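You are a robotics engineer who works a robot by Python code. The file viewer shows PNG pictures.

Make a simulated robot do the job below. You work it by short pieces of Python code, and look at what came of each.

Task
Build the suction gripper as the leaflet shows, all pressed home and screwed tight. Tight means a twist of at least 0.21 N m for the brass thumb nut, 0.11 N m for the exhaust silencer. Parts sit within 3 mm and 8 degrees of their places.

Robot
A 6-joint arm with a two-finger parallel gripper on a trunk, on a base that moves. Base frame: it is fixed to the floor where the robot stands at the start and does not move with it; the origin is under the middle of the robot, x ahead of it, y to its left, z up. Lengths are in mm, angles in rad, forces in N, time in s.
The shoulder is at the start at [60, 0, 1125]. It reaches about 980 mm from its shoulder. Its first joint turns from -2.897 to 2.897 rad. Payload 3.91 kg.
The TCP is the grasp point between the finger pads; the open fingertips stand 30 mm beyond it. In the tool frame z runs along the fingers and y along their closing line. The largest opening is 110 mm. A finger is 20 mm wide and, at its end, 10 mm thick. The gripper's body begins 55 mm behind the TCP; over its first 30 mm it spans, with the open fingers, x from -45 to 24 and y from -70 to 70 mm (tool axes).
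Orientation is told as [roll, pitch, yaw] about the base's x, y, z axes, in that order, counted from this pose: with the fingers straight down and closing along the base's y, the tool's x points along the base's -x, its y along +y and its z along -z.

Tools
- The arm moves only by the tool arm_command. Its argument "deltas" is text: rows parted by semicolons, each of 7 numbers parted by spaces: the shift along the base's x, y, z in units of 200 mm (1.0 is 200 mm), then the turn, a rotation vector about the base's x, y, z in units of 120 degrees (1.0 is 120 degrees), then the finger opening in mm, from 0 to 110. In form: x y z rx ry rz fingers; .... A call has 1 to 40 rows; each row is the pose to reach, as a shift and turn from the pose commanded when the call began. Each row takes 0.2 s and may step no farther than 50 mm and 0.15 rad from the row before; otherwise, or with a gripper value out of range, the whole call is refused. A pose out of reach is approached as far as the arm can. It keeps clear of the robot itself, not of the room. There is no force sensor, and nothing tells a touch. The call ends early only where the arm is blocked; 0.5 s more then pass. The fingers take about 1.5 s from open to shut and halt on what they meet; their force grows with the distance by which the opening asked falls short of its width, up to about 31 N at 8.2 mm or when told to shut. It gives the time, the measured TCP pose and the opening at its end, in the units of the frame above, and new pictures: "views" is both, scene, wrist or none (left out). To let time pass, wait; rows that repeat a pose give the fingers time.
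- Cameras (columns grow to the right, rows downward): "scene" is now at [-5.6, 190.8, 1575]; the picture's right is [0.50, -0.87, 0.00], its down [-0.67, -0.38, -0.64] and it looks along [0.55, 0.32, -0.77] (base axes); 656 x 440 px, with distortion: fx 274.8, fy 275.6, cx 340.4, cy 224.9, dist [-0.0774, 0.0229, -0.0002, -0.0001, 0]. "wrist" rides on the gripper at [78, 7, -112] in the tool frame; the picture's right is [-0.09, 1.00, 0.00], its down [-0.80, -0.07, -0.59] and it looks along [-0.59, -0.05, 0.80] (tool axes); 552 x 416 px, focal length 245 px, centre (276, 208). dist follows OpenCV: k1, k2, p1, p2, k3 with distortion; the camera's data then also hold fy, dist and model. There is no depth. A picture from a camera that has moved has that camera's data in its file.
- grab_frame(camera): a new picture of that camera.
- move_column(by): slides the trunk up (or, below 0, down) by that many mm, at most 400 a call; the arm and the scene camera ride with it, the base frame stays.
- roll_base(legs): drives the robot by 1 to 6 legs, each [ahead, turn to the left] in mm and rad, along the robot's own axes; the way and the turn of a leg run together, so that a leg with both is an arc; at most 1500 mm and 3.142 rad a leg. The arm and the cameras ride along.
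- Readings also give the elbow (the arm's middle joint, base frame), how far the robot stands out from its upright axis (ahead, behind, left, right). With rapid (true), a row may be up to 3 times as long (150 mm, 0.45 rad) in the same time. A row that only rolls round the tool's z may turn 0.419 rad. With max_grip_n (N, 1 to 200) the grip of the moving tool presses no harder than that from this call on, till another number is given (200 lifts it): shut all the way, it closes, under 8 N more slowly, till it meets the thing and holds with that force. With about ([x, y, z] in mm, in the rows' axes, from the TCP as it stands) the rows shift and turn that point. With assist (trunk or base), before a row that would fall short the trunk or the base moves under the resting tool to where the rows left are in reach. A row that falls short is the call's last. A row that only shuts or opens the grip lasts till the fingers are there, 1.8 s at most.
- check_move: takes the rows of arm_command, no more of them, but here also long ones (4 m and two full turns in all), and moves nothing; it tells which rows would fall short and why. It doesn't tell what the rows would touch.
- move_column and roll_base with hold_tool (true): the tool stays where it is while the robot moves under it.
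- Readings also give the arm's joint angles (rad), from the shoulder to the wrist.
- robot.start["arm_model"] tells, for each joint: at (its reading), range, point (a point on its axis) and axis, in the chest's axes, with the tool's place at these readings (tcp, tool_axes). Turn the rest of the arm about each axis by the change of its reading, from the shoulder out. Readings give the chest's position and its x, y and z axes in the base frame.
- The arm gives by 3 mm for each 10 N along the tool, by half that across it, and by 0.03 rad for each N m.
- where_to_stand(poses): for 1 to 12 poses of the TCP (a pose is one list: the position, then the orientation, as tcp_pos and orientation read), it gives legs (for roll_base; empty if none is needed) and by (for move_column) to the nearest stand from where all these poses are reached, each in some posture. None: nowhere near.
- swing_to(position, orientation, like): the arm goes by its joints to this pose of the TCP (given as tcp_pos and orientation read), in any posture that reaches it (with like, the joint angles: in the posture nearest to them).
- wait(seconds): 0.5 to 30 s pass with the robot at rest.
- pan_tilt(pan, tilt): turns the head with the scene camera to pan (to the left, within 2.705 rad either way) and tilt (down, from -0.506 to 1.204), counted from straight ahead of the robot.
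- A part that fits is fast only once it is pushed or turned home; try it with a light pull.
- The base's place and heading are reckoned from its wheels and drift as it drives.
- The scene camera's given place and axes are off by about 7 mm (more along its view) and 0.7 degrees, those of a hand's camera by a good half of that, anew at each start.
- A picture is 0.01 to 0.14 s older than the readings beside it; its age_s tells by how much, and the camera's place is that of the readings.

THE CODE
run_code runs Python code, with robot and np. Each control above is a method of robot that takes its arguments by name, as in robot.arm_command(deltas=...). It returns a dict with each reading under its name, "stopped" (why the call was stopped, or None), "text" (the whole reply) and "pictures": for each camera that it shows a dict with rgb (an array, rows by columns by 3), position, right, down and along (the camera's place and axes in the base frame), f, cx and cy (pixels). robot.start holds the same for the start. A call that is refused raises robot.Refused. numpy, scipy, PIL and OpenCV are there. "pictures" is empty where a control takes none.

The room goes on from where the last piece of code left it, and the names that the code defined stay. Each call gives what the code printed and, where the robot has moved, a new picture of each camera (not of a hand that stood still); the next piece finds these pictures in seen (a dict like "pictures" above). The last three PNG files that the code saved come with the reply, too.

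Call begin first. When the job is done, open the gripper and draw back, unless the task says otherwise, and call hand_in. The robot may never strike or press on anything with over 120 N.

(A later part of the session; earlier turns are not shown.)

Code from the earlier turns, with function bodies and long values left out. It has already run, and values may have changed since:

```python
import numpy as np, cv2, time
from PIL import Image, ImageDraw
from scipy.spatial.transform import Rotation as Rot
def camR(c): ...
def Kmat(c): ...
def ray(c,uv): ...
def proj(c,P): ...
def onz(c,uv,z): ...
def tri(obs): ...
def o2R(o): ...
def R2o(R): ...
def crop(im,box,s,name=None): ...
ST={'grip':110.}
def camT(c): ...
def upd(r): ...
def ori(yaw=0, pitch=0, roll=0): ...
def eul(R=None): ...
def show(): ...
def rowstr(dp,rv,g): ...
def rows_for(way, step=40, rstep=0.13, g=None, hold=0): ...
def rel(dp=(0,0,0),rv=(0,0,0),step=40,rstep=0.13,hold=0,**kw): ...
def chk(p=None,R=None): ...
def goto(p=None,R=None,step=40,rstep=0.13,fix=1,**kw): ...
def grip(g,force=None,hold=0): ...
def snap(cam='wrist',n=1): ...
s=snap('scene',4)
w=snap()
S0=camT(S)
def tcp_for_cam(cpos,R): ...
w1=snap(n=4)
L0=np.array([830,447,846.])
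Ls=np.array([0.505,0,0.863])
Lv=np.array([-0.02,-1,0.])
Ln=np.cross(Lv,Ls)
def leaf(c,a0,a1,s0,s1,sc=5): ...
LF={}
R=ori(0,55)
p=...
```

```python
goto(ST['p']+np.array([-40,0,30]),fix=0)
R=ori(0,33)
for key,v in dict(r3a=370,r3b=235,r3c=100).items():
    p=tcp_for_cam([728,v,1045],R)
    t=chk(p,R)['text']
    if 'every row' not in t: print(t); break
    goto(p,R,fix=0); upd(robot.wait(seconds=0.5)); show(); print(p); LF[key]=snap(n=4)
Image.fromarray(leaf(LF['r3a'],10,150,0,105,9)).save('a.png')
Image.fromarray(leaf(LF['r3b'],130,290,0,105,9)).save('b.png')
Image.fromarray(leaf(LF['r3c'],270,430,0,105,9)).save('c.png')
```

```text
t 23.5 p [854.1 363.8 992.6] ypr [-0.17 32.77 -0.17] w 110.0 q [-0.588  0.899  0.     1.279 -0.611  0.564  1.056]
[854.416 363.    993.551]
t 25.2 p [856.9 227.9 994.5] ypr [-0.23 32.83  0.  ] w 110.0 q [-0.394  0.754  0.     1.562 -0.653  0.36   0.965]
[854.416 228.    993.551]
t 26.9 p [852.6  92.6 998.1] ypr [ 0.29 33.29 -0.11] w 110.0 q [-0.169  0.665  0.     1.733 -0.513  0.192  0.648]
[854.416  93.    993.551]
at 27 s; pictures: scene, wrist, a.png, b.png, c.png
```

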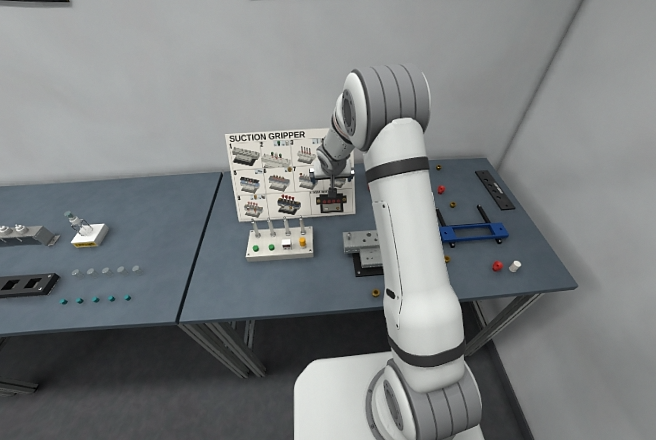

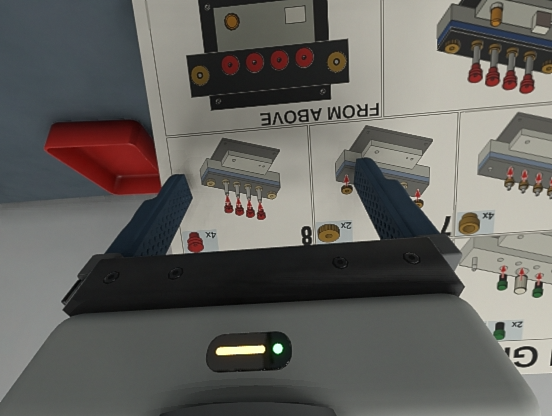

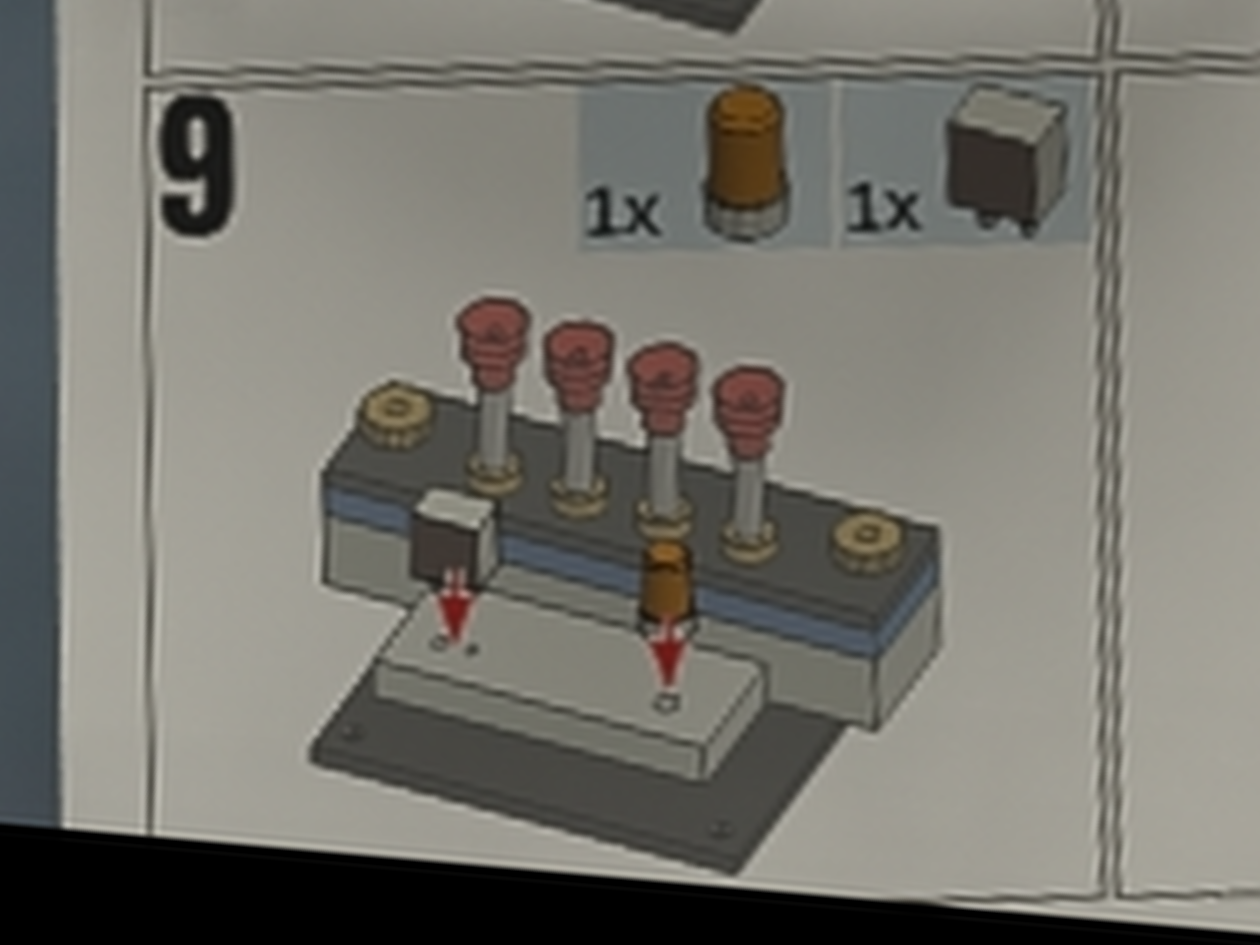

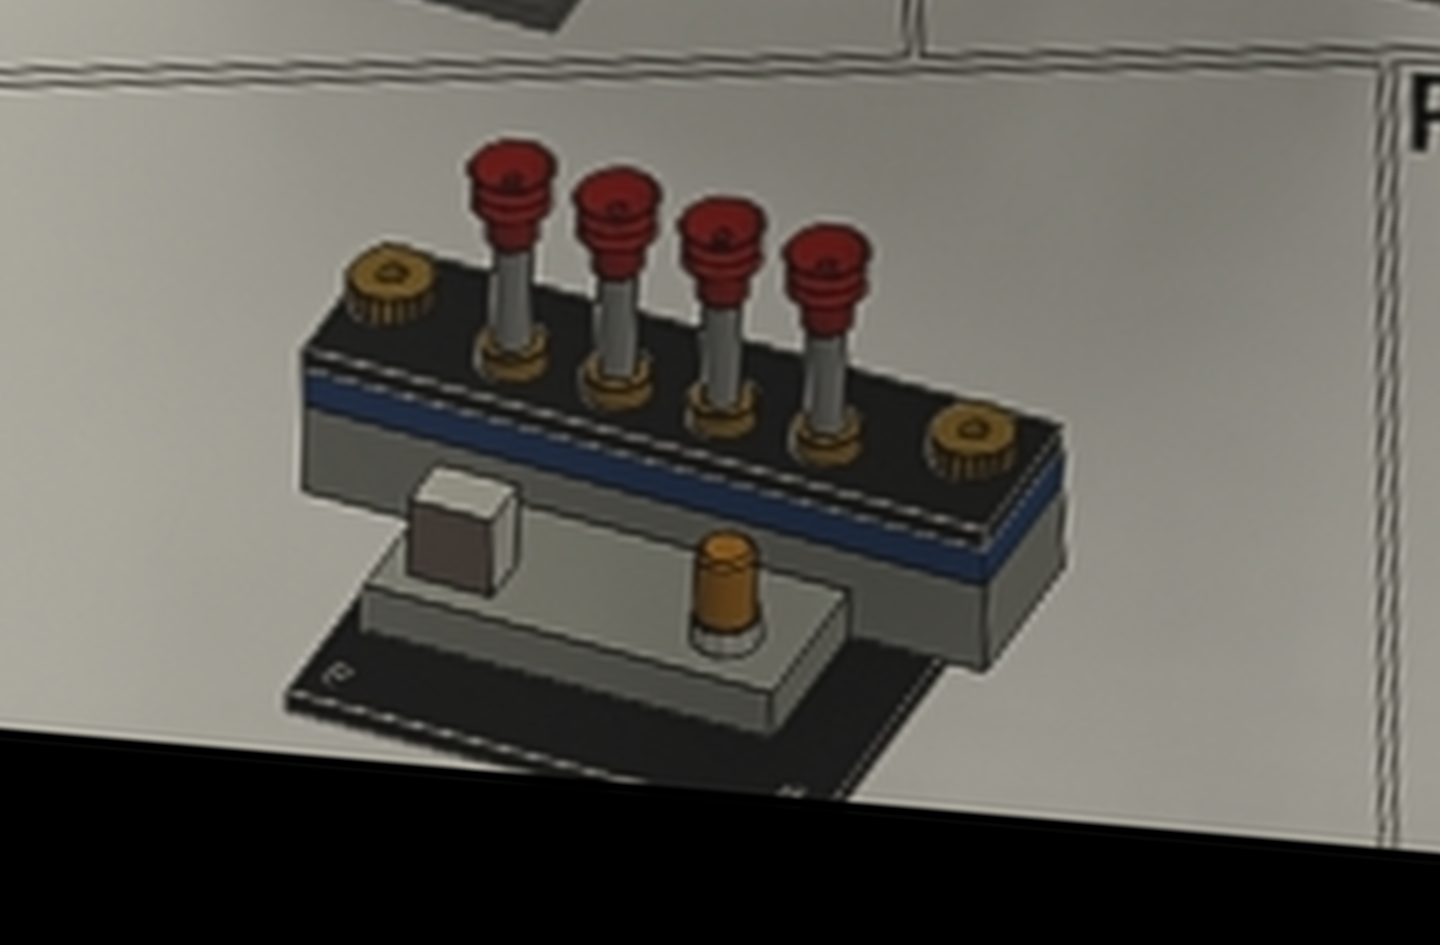

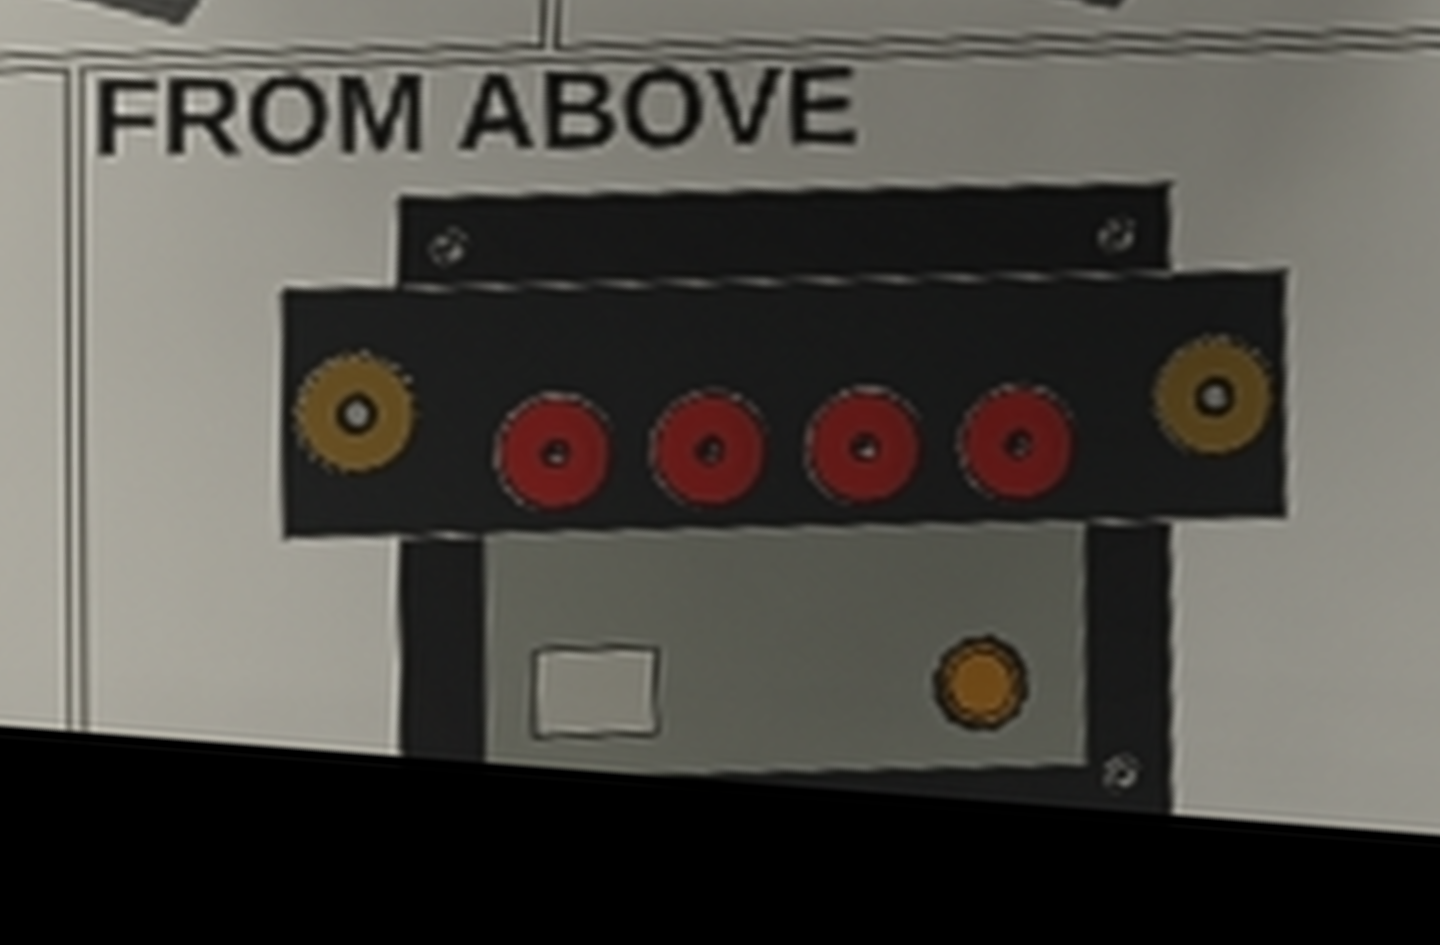

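```python
lib3=r'''
def sync():
    ST['cp']=ST['p'].copy(); ST['cR']=ST['R'].copy()
TRK=[]
def cmd(way,step=40,rstep=0.13,hold=0,g=None,**kw):
    # way: list of absolute (p,R) in commanded coordinates
    w=[(np.array(p,float)-ST['cp'],Rot.from_matrix(R@ST['cR'].T).as_rotvec()) for p,R in way]
    if g is not None: ST['grip']=float(g)
    rows=rows_for(w,step,rstep,hold=hold)
    assert len(rows)<=40,len(rows)
    r=upd(robot.arm_command(deltas='; '.join(rows),**kw))
    ST['cp']=np.array(way[-1][0],float); ST['cR']=way[-1][1].copy()
    TRK.append((ST['cp'].copy(),ST['cR'].copy(),ST['p'].copy(),ST['R'].copy(),ST['q'].copy()))
    if r.get('stopped') or 'short' in r['text']: print('!!',r['text']); sync(); ST['bad']=True
    return r
def mv(p=None,R=None,**kw):
    return cmd([(ST['cp'] if p is None else p, ST['cR'] if R is None else R)],**kw)
def err():
    return np.r_[ST['p']-ST['cp'],np.degrees(Rot.from_matrix(ST['R']@ST['cR'].T).as_rotvec())]
def sh(): print('t',ST['r']['t'],'p',ST['p'].round(1),'ypr',eul().round(2),'w',ST['w'],'err',err().round(2))
def wait(s=0.5): return upd(robot.wait(seconds=s))
'''
open('lib3.py','w').write(lib3); exec(lib3)
sync()
mv([760,60,1060],ori(0,20)); sh()
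mv([700,-40,1020],ori(0,0)); sh(); wait(); sh()
a=snap(n=4); crop(a,(76,0,476,250),4,'a.png')
```

```text
t 28.1 p [ 758.5   58.7 1055.3] ypr [ 0.06 19.94  0.23] w 110.0 err [-1.52 -1.29 -4.7   0.22  0.06  0.14]
t 29.3 p [ 700.2  -36.8 1015.2] ypr [-0.06 -0.    0.4 ] w 110.0 err [ 0.15  3.17 -4.8   0.4  -0.   -0.06]
t 29.8 p [ 700.3  -36.7 1015.4] ypr [-0.17 -0.11  0.23] w 110.0 err [ 0.28  3.32 -4.6   0.23  0.11 -0.17]
at 30 s; pictures: scene, wrist, a.png
```

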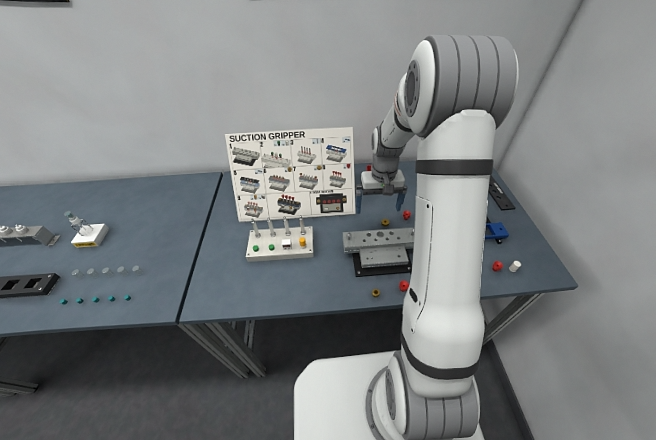

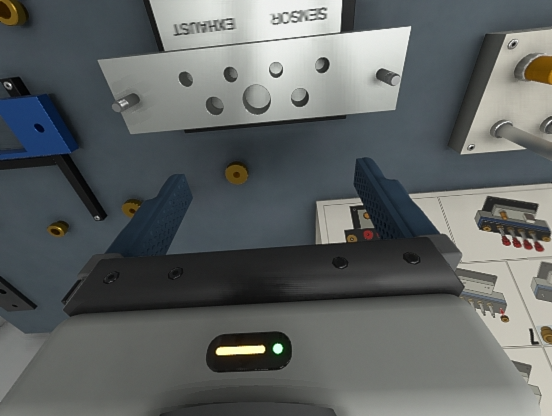

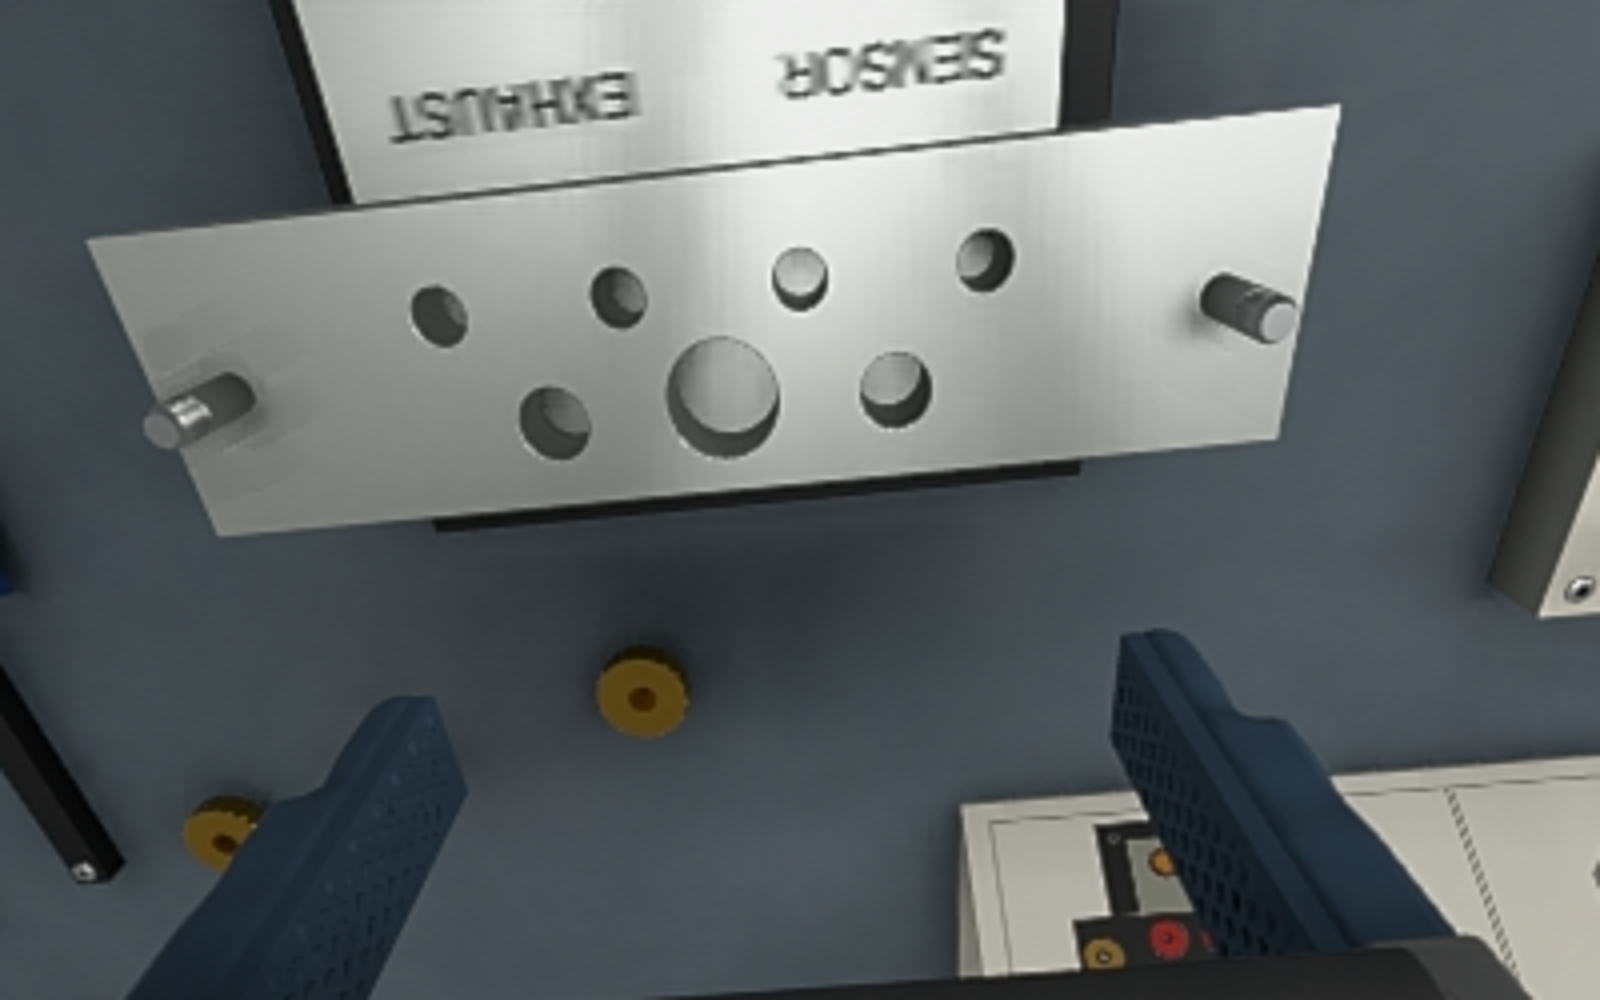

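```python
for A,B in [((97.5,59.7),(153,143)),((411,26),(282.5,132.5)),((395.5,109.5),(284,162.5)),((130,134),(164,171))]:
    print(tri([(a,A),(w,B)]))
CAL=[a]
M=np.array([668,-40,905.])
def viewpose(yaw,pitch,h,ang=16,off=(0,0),roll=0,tgt=None):
    tgt=M if tgt is None else np.array(tgt,float)
    R=ori(yaw,pitch,roll)
    d=R@np.array([-np.sin(np.radians(ang)),0,np.cos(np.radians(ang))])
    cp=tgt-d*h+np.array([off[0],off[1],0])
    return tcp_for_cam(cp,R),R
for args in [(0,0,210),(0,0,260),(35,0,230),(70,0,260),(100,0,270),(40,10,240),(-30,10,230),(-65,0,260),(-100,0,270),(-50,-10,240),(0,-15,230),(0,20,230)]:
    p,R=viewpose(*args); print(args,p, (p+R@[0,0,30])[2])
```

```text
(array([ 630.385, -165.057,  912.042]), [array([-0. ,  0.1]), array([-0., -0.])])
(array([630.97 ,  67.913, 910.357]), [array([0.2, 0.4]), array([-0.1, -0.2])])
(array([687.657,  67.012, 912.786]), [array([0.1, 0.1]), array([-0. , -0.1])])
(array([ 688.331, -167.166,  909.282]), [array([ 0.3, -0.2]), array([-0.2,  0.1])])
(0, 0, 210) [688.116 -47.    994.865] 964.864956147047
(0, 0, 260) [ 674.334  -47.    1042.928] 1012.928040943963
(35, 0, 230) [ 683.977  -37.358 1014.09 ] 984.0901900658134
(70, 0, 260) [ 676.744  -36.442 1042.928] 1012.928040943963
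(100, 0, 270) [ 674.272  -35.261 1052.541] 1022.5406579033461
(40, 10, 240) [ 665.647  -51.112 1023.957] 994.4124280420872
(-30, 10, 230) [ 660.549  -43.781 1014.969] 985.4244875790955
(-65, 0, 260) [ 664.333  -48.699 1042.928] 1012.928040943963
(-100, 0, 270) [ 660.485  -42.308 1052.541] 1022.5406579033461
(-50, -10, 240) [ 683.387  -69.227 1019.842] 990.2979961026314
(0, -15, 230) [ 710.34   -47.    1006.593] 977.6156170349258
(0, 20, 230) [ 644.412  -47.    1012.506] 984.3151277340412
at 30 s; pictures: none, as the robot has not moved
```

```python
M=np.array([659,-49,911.])
for args in [(0,0,210),(0,0,260),(35,0,230),(70,0,260),(100,0,270),(40,10,240),(-30,10,230),(-65,0,260),(-100,0,270),(-50,-10,240),(0,-15,230),(0,20,230),(0,0,230)]:
    p,R=viewpose(*args)
    t=chk(p,R)['text']
    if 'every row' not in t: print(args,t); continue
    mv(p,R); e0=err(); wait(); print(args,e0.round(2),err().round(2),ST['q']); CAL.append(snap(n=3))
def sheet(cs,cols=4,s=0.7,box=(0,0,552,260)):
    ims=[np.array(crop(c,box,s)) for c in cs]
    while len(ims)%cols: ims.append(ims[0]*0)
    return Image.fromarray(np.vstack([np.hstack(ims[i:i+cols]) for i in range(0,len(ims),cols)]))
sheet(CAL,3,1).save('a.png')
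```

```text
(0, 0, 210) [-0.29  3.51 -3.46  0.23 -0.   -0.17] [-0.27  3.22 -3.26  0.23  0.11 -0.17] [ 0.105  0.485  0.     1.957  0.007  0.702 -0.103]
(0, 0, 260) [-1.66  0.67 -2.63  0.23  0.11 -0.17] [-1.74  0.74 -2.83  0.23  0.11 -0.17] [ 0.115  0.375  0.     1.969  0.007  0.799 -0.112]
(35, 0, 230) [-1.26  1.01 -4.29  0.19  0.13  0.12] [-1.45  0.78 -3.89  0.29 -0.01 -0.11] [ 0.091  0.44   0.     1.967  0.003  0.735 -0.696]
(70, 0, 260) [-2.52 -0.24 -3.93  0.2   0.05 -0.1 ] [-2.37 -0.22 -4.03  0.2   0.05 -0.16] [ 0.094  0.379  0.     1.965  0.003  0.798 -1.309]
(100, 0, 270) [-2.   -0.95 -3.14  0.05  0.07  0.1 ] [-1.94 -0.87 -3.34  0.05  0.07 -0.02] [ 0.091  0.36   0.     1.965  0.002  0.817 -1.831]
(40, 10, 240) [-1.98 -0.2  -3.36  0.2   0.2  -0.19] [-1.98 -0.2  -3.26  0.19  0.12 -0.02] [ 0.185  0.353  0.     2.089  0.241  0.604 -1.068]
(-30, 10, 230) [-0.34 -0.46 -3.77  0.16 -0.06 -0.11] [-0.64 -0.34 -3.37  0.16 -0.06  0.01] [ 0.077  0.34   0.     2.143 -0.152  0.504  0.579]
(-65, 0, 260) [-0.43 -1.25 -4.43  0.2  -0.03 -0.2 ] [-0.5  -1.18 -4.63  0.12 -0.13 -0.15] [0.12  0.358 0.    2.005 0.005 0.778 1.018]
(-100, 0, 270) [-1.24  0.04 -3.14  0.05 -0.07  0.02] [-1.15 -0.16 -2.84  0.11 -0.02  0.19] [0.108 0.332 0.    2.009 0.003 0.801 1.639]
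(-50, -10, 240) [-0.13 -0.44 -4.04  0.04  0.18  0.17] [-0.13 -0.44 -4.04 -0.05  0.1   0.12] [0.202 0.496 0.    1.859 0.134 0.93  0.586]
(0, -15, 230) [-1.32  0.63 -2.79  0.39  0.13  0.18] [-1.46  0.62 -2.69  0.33  0.13  0.14] [ 0.098  0.618  0.     1.691 -0.021  1.094 -0.08 ]
(0, 20, 230) [-3.39 -0.22 -4.61  0.11  0.    0.27] [-4.09 -1.98 -4.91  0.16  0.18  0.23] [ 0.147  0.269  0.     2.309  0.227  0.225 -0.356]
(0, 0, 230) [-1.89 -0.32 -1.29 -0.17 -0.06  0.17] [-0.86 -0.8  -1.69  0.   -0.06  0.06] [ 0.112  0.438  0.     1.963  0.     0.742 -0.108]
at 55 s; pictures: scene, wrist, a.png
```

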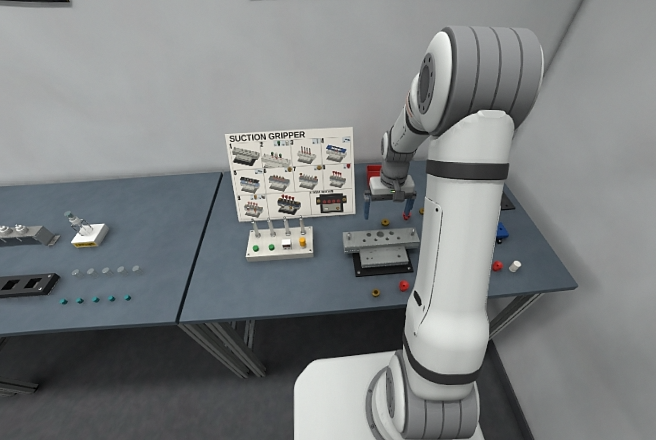

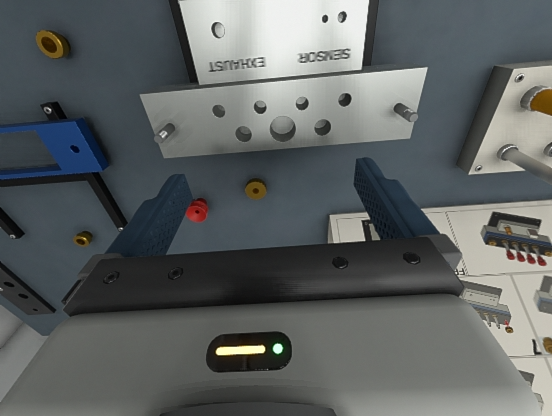

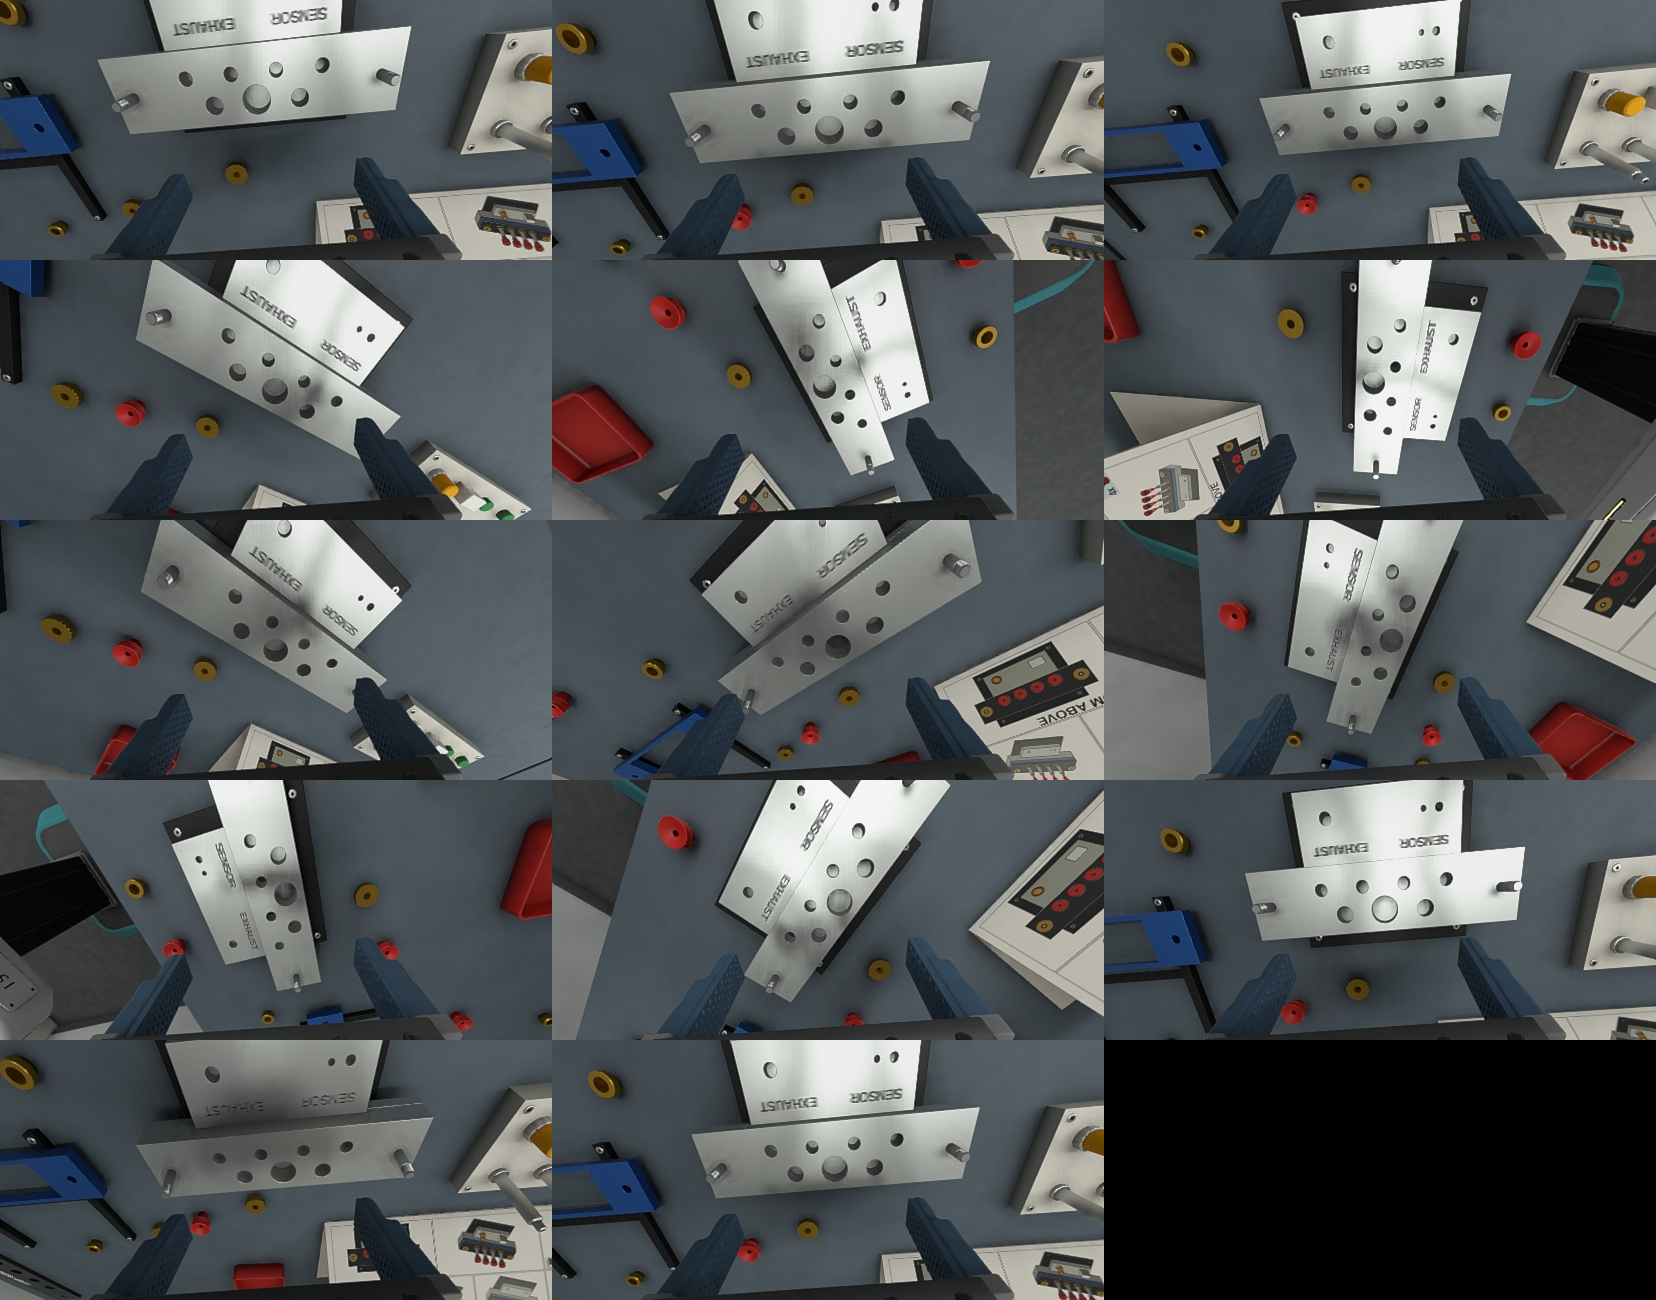

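```python
lib4=r'''
def rect(c,z,u0,u1,v0,v1,sc=6,grid=None):
    # top view: up = +u, right = -v
    V,U=np.meshgrid(v1-(np.arange(int((v1-v0)*sc))+.5)/sc,u1-(np.arange(int((u1-u0)*sc))+.5)/sc)
    P=np.stack([U,V,np.full_like(U,z)],-1)
    m=proj(c,P.reshape(-1,3)).reshape(U.shape+(2,)).astype(np.float32) if c.get('dist') is not None else None
    if m is None:
        q=(P-c['position'])@camR(c)
        m=np.stack([c['cx']+c['f']*q[...,0]/q[...,2],c['cy']+c['f']*q[...,1]/q[...,2]],-1).astype(np.float32)
    im=cv2.remap(c['rgb'],m[...,0],m[...,1],cv2.INTER_CUBIC)
    I=Image.fromarray(im)
    if grid:
        d=ImageDraw.Draw(I)
        for u in np.arange(np.ceil(u0/grid)*grid,u1,grid):
            y=(u1-u)*sc; d.line([(0,y),(12,y)],fill=(255,255,0)); d.text((14,y-5),'%d'%u,fill=(255,255,0))
            for v in np.arange(np.ceil(v0/grid)*grid,v1,grid):
                x=(v1-v)*sc; d.line([(x-2,y),(x+2,y)],fill=(0,255,255)); d.line([(x,y-2),(x,y+2)],fill=(0,255,255))
        for v in np.arange(np.ceil(v0/grid)*grid,v1,grid):
            x=(v1-v)*sc; d.line([(x,0),(x,12)],fill=(255,255,0)); d.text((x-10,14),'%d'%v,fill=(255,255,0))
    return I
def vst(ims):
    W=max(i.size[0] for i in ims); I=Image.new('RGB',(W,sum(i.size[1] for i in ims))); y=0
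    for i in ims: I.paste(i,(0,y)); y+=i.size[1]
    return I
def hst(ims):
    H=max(i.size[1] for i in ims); I=Image.new('RGB',(sum(i.size[0] for i in ims),H)); x=0
    for i in ims: I.paste(i,(x,0)); x+=i.size[0]
    return I
'''
open('lib4.py','w').write(lib4); exec(lib4)
vst([rect(CAL[i],911,560,700,-180,80,5,10) for i in (2,8)]).save('a.png')
for c in CAL[:6]:
    print(c['tR'].T@(c['position']-c['tp']), Rot.from_matrix(c['tR'].T@camR(c)).as_rotvec(degrees=True), c['f'])
```

```text
[  77.386    7.154 -112.718] [-27.661 -30.09   91.428] 244.6
[  77.14     7.597 -111.316] [-27.675 -30.067  91.467] 244.6
[  77.835    7.399 -113.116] [-27.664 -30.067  91.416] 244.6
[  78.755    7.082 -112.609] [-27.422 -30.143  91.556] 244.6
[  78.881    5.119 -111.927] [-27.518 -30.109  91.675] 244.6
[  77.457    5.932 -111.372] [-27.614 -30.254  91.485] 244.6
at 55 s; pictures: a.png
```

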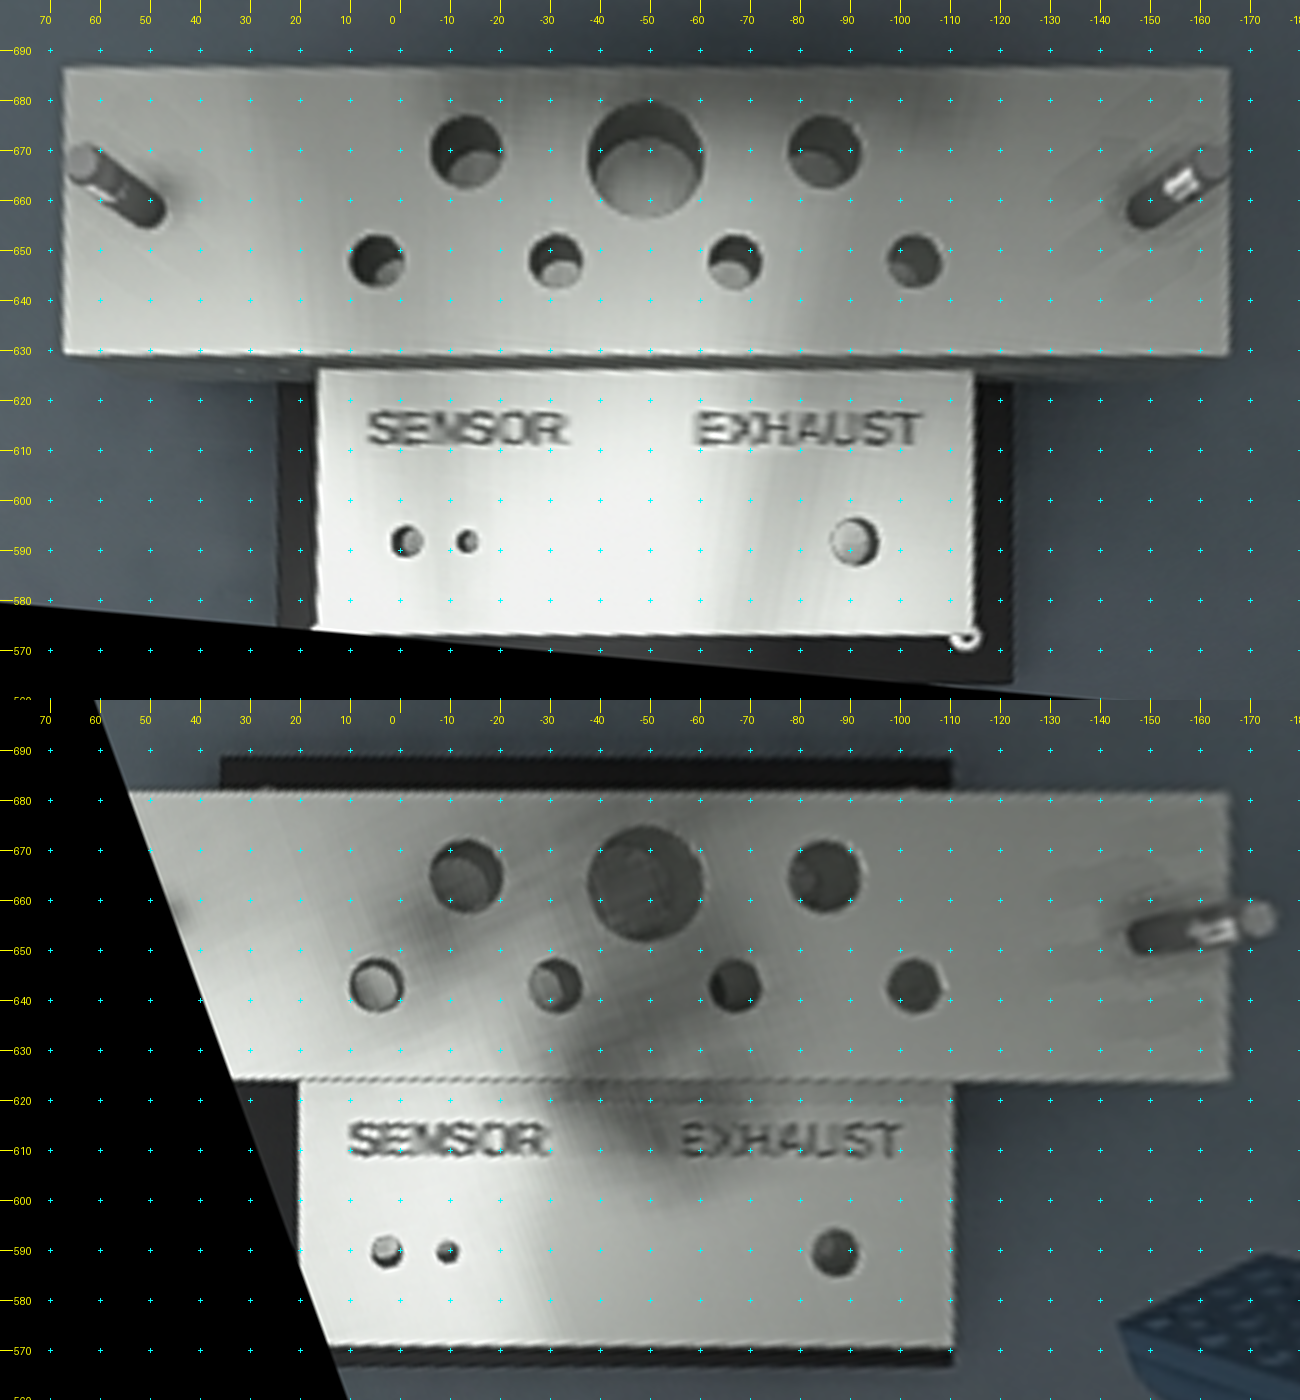

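```python
lib5=r'''
from scipy.optimize import least_squares
from scipy.ndimage import map_coordinates, gaussian_filter, binary_dilation
def pj(pos,Rc,P,f=244.6,cx=276.,cy=208.):
    q=(P-pos)@Rc
    return np.stack([cx+f*q[...,0]/q[...,2],cy+f*q[...,1]/q[...,2]],-1)
def circ(x,y,z,r,n=24,inward=False,a0=0,a1=2*np.pi):
    t=np.linspace(a0,a1,n,endpoint=False); N=np.stack([np.cos(t),np.sin(t),0*t],-1)
    return np.array([x,y,z])+r*N, (-N if inward else N)
def seg(a,b,nrm,n):
    t=(np.arange(n)[:,None]+.5)/n
    return np.array(a,float)*(1-t)+np.array(b,float)*t, np.tile(np.array(nrm,float),(n,1))
def cat(L): return np.vstack([l[0] for l in L]),np.vstack([l[1] for l in L])
def gray(c):
    if 'g' not in c: c['g']=gaussian_filter(c['rgb'].astype(float).mean(2),0.6)
    return c['g']
def img_normals(pos,Rc,P,N,**k):
    # N: in-plane (horizontal) normal pointing to the bright side
    Tn=np.cross(N,[0,0,1.]); uv=pj(pos,Rc,P,**k); t=pj(pos,Rc,P+0.1*Tn,**k)-uv; nn=pj(pos,Rc,P+0.1*N,**k)-uv
    n=np.stack([-t[:,1],t[:,0]],-1); n/=np.linalg.norm(n,axis=1)[:,None]; n*=np.sign((n*nn).sum(1))[:,None]
    return uv,n
def find_edges(g,uv,n,rad=2.5,thr=6,mask=None,pol=1):
    s=np.arange(-rad,rad+.01,0.125)
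    X=uv[:,None,:]+s[None,:,None]*n[:,None,:]
    f=lambda X: map_coordinates(g,[X[...,1],X[...,0]],order=3,mode='nearest')
    d=f(X+0.5*n[:,None,:])-f(X-0.5*n[:,None,:])
    d=np.abs(d) if pol==0 else d*pol
    k=d.argmax(1); m=d.max(1); ok=(k>0)&(k<len(s)-1)&(m>thr)
    i=np.arange(len(k)); kk=np.clip(k,1,len(s)-2); den=d[i,kk-1]-2*d[i,kk]+d[i,kk+1]
    off=s[kk]+0.125*np.clip(0.5*(d[i,kk-1]-d[i,kk+1])/np.where(den==0,-1,den),-1,1)
    ok&=(uv[:,0]>3)&(uv[:,0]<g.shape[1]-4)&(uv[:,1]>3)&(uv[:,1]<g.shape[0]-4)
    if mask is not None:
        ok&=~mask[np.clip(uv[:,1].round().astype(int),0,g.shape[0]-1),np.clip(uv[:,0].round().astype(int),0,g.shape[1]-1)]
    return uv+off[:,None]*n,ok,m
def handmask():
    m=np.zeros((416,552),np.uint8)
    cv2.fillPoly(m,[np.array([(0,416),(60,300),(90,252),(105,252),(140,200),(155,196),(170,173),(187,173),(194,198),(168,251),(379,239),(353,185),(354,156),(372,157),(387,177),(400,179),(440,232),(460,240),(552,416)])],1)
    return binary_dilation(m>0,iterations=3)
HM=handmask()
'''
open('lib5.py','w').write(lib5); exec(lib5)
# model params
names=['Lx','Ly','xs','ps','rs','xv','yv','rv','xf','rf','dz','dx0','dy','xd','y1','r1','y2','r2','y3','r3']
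mp0=np.array([28.8,116.6,-10.3,35.8,5.5,11.7,35.8,7.4,10,11.7,-18,-84,70,-66,52,3.4,39,2.3,-45,5.2])
def mmodel(mp,deck=True,holes=True):
    d=dict(zip(names,mp)); Lx,Ly=d['Lx'],d['Ly']; L=[]
    L+=[seg((Lx,-Ly+3,0),(Lx,Ly-3,0),(-1,0,0),50),seg((-Lx,-Ly+3,0),(-Lx,-72,0),(1,0,0),12),seg((-Lx,72,0),(-Lx,Ly-3,0),(1,0,0),12),
        seg((-Lx+3,Ly,0),(Lx-3,Ly,0),(0,-1,0),20),seg((-Lx+3,-Ly,0),(Lx-3,-Ly,0),(0,1,0),20)]
    if holes:
        for k in (-1.5,-.5,.5,1.5): L.append(circ(d['xs'],k*d['ps'],0,d['rs'],20))
        for k in (-1,1): L.append(circ(d['xv'],k*d['yv'],0,d['rv'],24))
        L.append(circ(d['xf'],0,0,d['rf'],32))
    if deck:
        z=d['dz']
        L+=[seg((d['dx0'],-d['dy']+3,z),(d['dx0'],d['dy']-3,z),(1,0,0),30),seg((d['dx0']+3,d['dy'],z),(-45,d['dy'],z),(0,-1,0),12),seg((d['dx0']+3,-d['dy'],z),(-45,-d['dy'],z),(0,1,0),12)]
        for k in '123': L.append(circ(d['xd'],d['y'+k],z,d['r'+k],12))
    return cat(L)
M0=np.array([658,-49.3,911.])
P,N=mmodel(mp0,False)
poses=[]
for c in CAL:
    g=gray(c); Rc=camR(c); best=None
    gy,gx=np.gradient(gaussian_filter(g,0.8))
    for dx in np.arange(-8,8.1,1):
        for dy in np.arange(-8,8.1,1):
            uv,n=img_normals(c['position']+[dx,dy,0],Rc,P+M0,N)
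            sc=np.clip(map_coordinates(gx,uv.T[::-1],order=1)*n[:,0]+map_coordinates(gy,uv.T[::-1],order=1)*n[:,1],-10,10).sum()
            if best is None or sc>best[0]: best=(sc,dx,dy)
    x=np.r_[c['position']+[best[1],best[2],0],0,0,0]
    for rad in (3,2,1.5):
        uv,n=img_normals(x[:3],Rot.from_rotvec(x[3:]).as_matrix()@Rc,P+M0,N); e,ok,m=find_edges(g,uv,n,rad,mask=HM)
        res=lambda x:((pj(x[:3],Rot.from_rotvec(x[3:]).as_matrix()@Rc,P+M0)-e)*n).sum(1)[ok]
        x=least_squares(res,x,loss='soft_l1',f_scale=0.2,x_scale=[1,1,1,.004,.004,.004]).x
    poses.append(x); print(best[1:],ok.sum(),np.median(np.abs(res(x))).round(3),(x[:3]-c['position']).round(2),np.degrees(x[3:]).round(2))
# deck points
def un(c,x): 
    d=dict(c); d['position']=x[:3]; Rc=Rot.from_rotvec(x[3:]).as_matrix()@camR(c); d['right'],d['down'],d['along']=Rc.T; return d
hst([vst([rect(un(CAL[i],poses[i]),z,560,640,-130,30,3,10) for i in (2,4,8,10)]) for z in (899,895,891)]).save('a.png')
```

```text
(np.float64(-1.0), np.float64(0.0)) 271 0.106 [-2.59 -0.81 -0.23] [ 0.19 -0.36  0.08]
(np.float64(-1.0), np.float64(0.0)) 268 0.105 [-1.8  -0.22  0.74] [ 0.13 -0.24  0.1 ]
(np.float64(0.0), np.float64(0.0)) 274 0.102 [-0.54 -0.82 -0.04] [ 0.14 -0.16  0.05]
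(np.float64(-2.0), np.float64(-1.0)) 257 0.099 [-2.3  -0.81  0.02] [0.05 0.   0.1 ]
(np.float64(-3.0), np.float64(-2.0)) 242 0.124 [-4.4  -3.54  0.92] [ 0.13 -0.37  0.18]
(np.float64(-3.0), np.float64(-7.0)) 237 0.206 [-6.17 -6.81  0.64] [-0.08 -0.78  0.15]
(np.float64(-4.0), np.float64(-2.0)) 253 0.139 [-3.82 -2.63  1.22] [ 0.06  0.09 -0.02]
(np.float64(3.0), np.float64(1.0)) 252 0.133 [-1.03  1.01  0.91] [ 0.08 -0.74  0.17]
(np.float64(5.0), np.float64(0.0)) 240 0.116 [ 1.88 -1.13  0.15] [ 0.21 -0.68  0.15]
(np.float64(7.0), np.float64(-3.0)) 242 0.173 [ 1.95 -2.19  1.76] [-0.17 -1.22  0.1 ]
(np.float64(5.0), np.float64(1.0)) 238 0.118 [ 1.08 -0.92  1.69] [ 0.43 -0.92  0.15]
(np.float64(0.0), np.float64(0.0)) 271 0.152 [-3.21 -0.39  1.14] [-0.   -0.97  0.08]
(np.float64(-2.0), np.float64(1.0)) 269 0.155 [-2.79  0.06  0.18] [ 0.21 -0.18  0.06]
(np.float64(0.0), np.float64(1.0)) 270 0.106 [-1.31 -0.09 -0.37] [ 0.18 -0.22  0.05]
at 55 s; pictures: a.png
```

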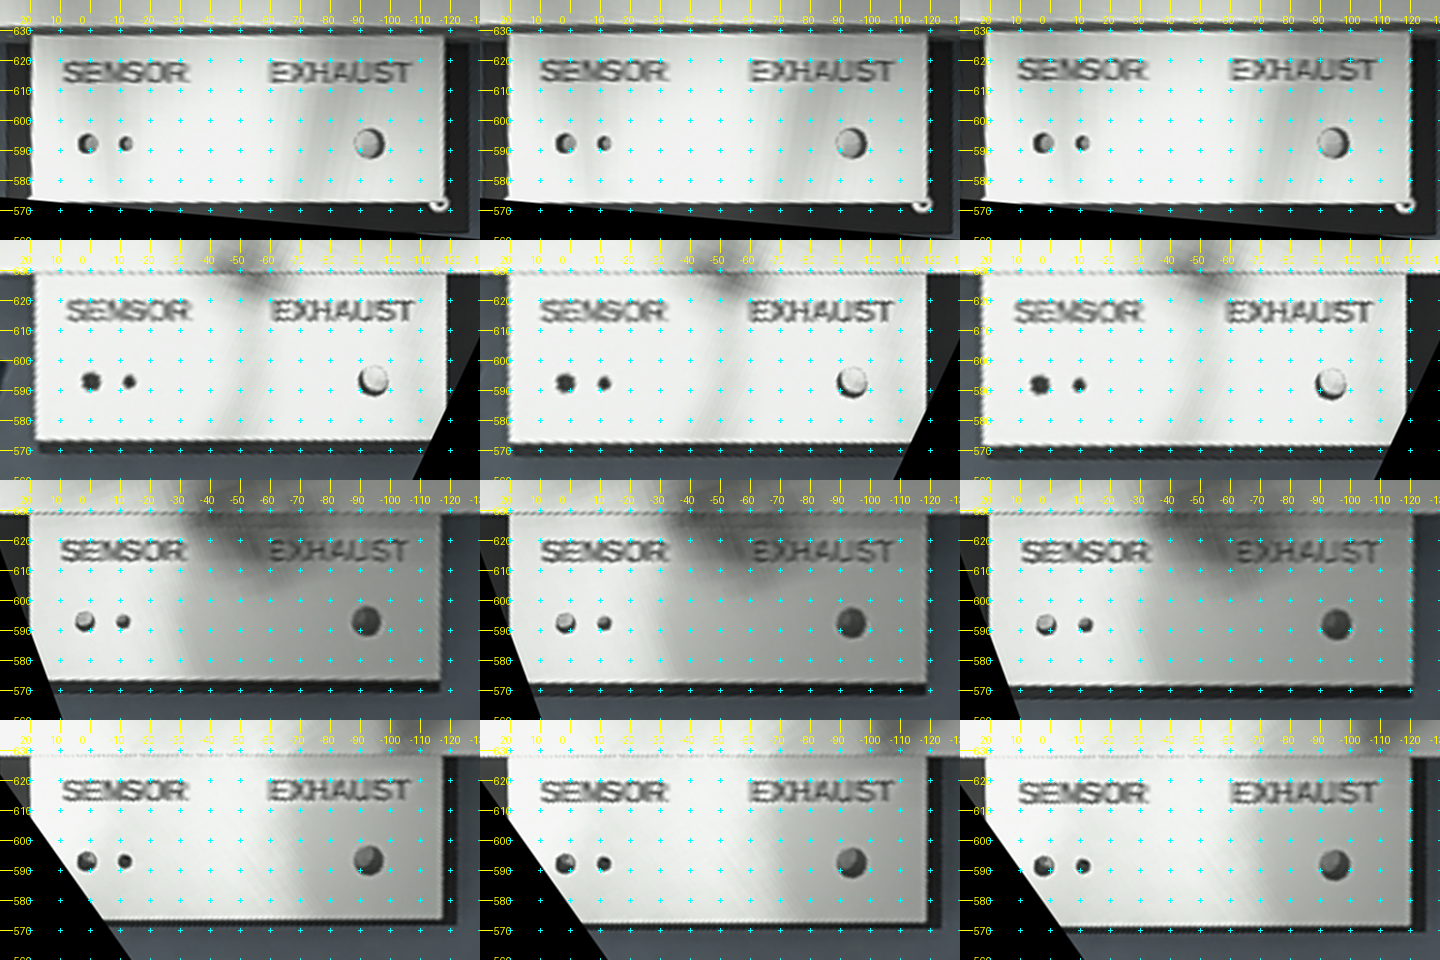

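```python
mp=mp0.copy(); 
for k,v in dict(dz=-16,dx0=-86,dy=69.5,xd=-65.7,y1=50.8,y2=37.9,y3=-44.5).items(): mp[names.index(k)]=v
X=np.array(poses); intr=np.array([244.6,276,208])
def Rc_(c,x): return Rot.from_rotvec(x[3:]).as_matrix()@camR(c)
for it,free in enumerate((0,0,1)):
    P,N=mmodel(mp); E=[]
    for c,x in zip(CAL,X):
        uv,n=img_normals(x[:3],Rc_(c,x),P+M0,N,f=intr[0],cx=intr[1],cy=intr[2]); e,ok,m=find_edges(gray(c),uv,n,2 if it==0 else 1.25,mask=HM); E.append((e,n,ok))
    def res(z):
        mp_=z[:20]; I=z[20:23]; P,N=mmodel(mp_); out=[]
        for i,c in enumerate(CAL):
            x=z[23+6*i:29+6*i]; e,n,ok=E[i]
            out.append(((pj(x[:3],Rc_(c,x),P+M0,*I)-e)*n).sum(1)[ok])
        out.append([(mp_[3]-36)*100]); out.append((I-[244.6,276,208])*(0.01 if free else 100))
        return np.concatenate(out)
    z=np.r_[mp,intr,X.ravel()]
    so=least_squares(res,z,loss='soft_l1',f_scale=0.15,x_scale='jac',max_nfev=25); z=so.x
    mp=z[:20];intr=z[20:23];X=z[23:].reshape(-1,6)
    print(np.median(np.abs(so.fun)),intr,dict(zip(names,mp.round(2).tolist())))
```

```text
0.09848857284100324 [244.6 276.  208. ] {'Lx': 29.0, 'Ly': 117.09, 'xs': -10.12, 'ps': 36.0, 'rs': 5.39, 'xv': 11.86, 'yv': 36.0, 'rv': 7.35, 'xf': 10.29, 'rf': 11.77, 'dz': -16.21, 'dx0': -85.95, 'dy': 70.07, 'xd': -65.99, 'y1': 51.01, 'r1': 3.3, 'y2': 38.05, 'r2': 2.29, 'y3': -44.92, 'r3': 5.19}
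0.09691612913615155 [244.6 276.  208. ] {'Lx': 28.98, 'Ly': 117.09, 'xs': -10.11, 'ps': 36.0, 'rs': 5.39, 'xv': 11.86, 'yv': 36.0, 'rv': 7.35, 'xf': 10.29, 'rf': 11.76, 'dz': -15.94, 'dx0': -86.0, 'dy': 70.03, 'xd': -66.03, 'y1': 50.99, 'r1': 3.31, 'y2': 38.03, 'r2': 2.29, 'y3': -44.91, 'r3': 5.19}
0.09417748211367337 [242.624 275.694 205.851] {'Lx': 28.99, 'Ly': 117.08, 'xs': -10.1, 'ps': 36.0, 'rs': 5.4, 'xv': 11.87, 'yv': 35.99, 'rv': 7.35, 'xf': 10.3, 'rf': 11.76, 'dz': -16.07, 'dx0': -86.14, 'dy': 70.12, 'xd': -66.15, 'y1': 51.06, 'r1': 3.31, 'y2': 38.08, 'r2': 2.29, 'y3': -44.95, 'r3': 5.19}
at 55 s; pictures: none, as the robot has not moved
```

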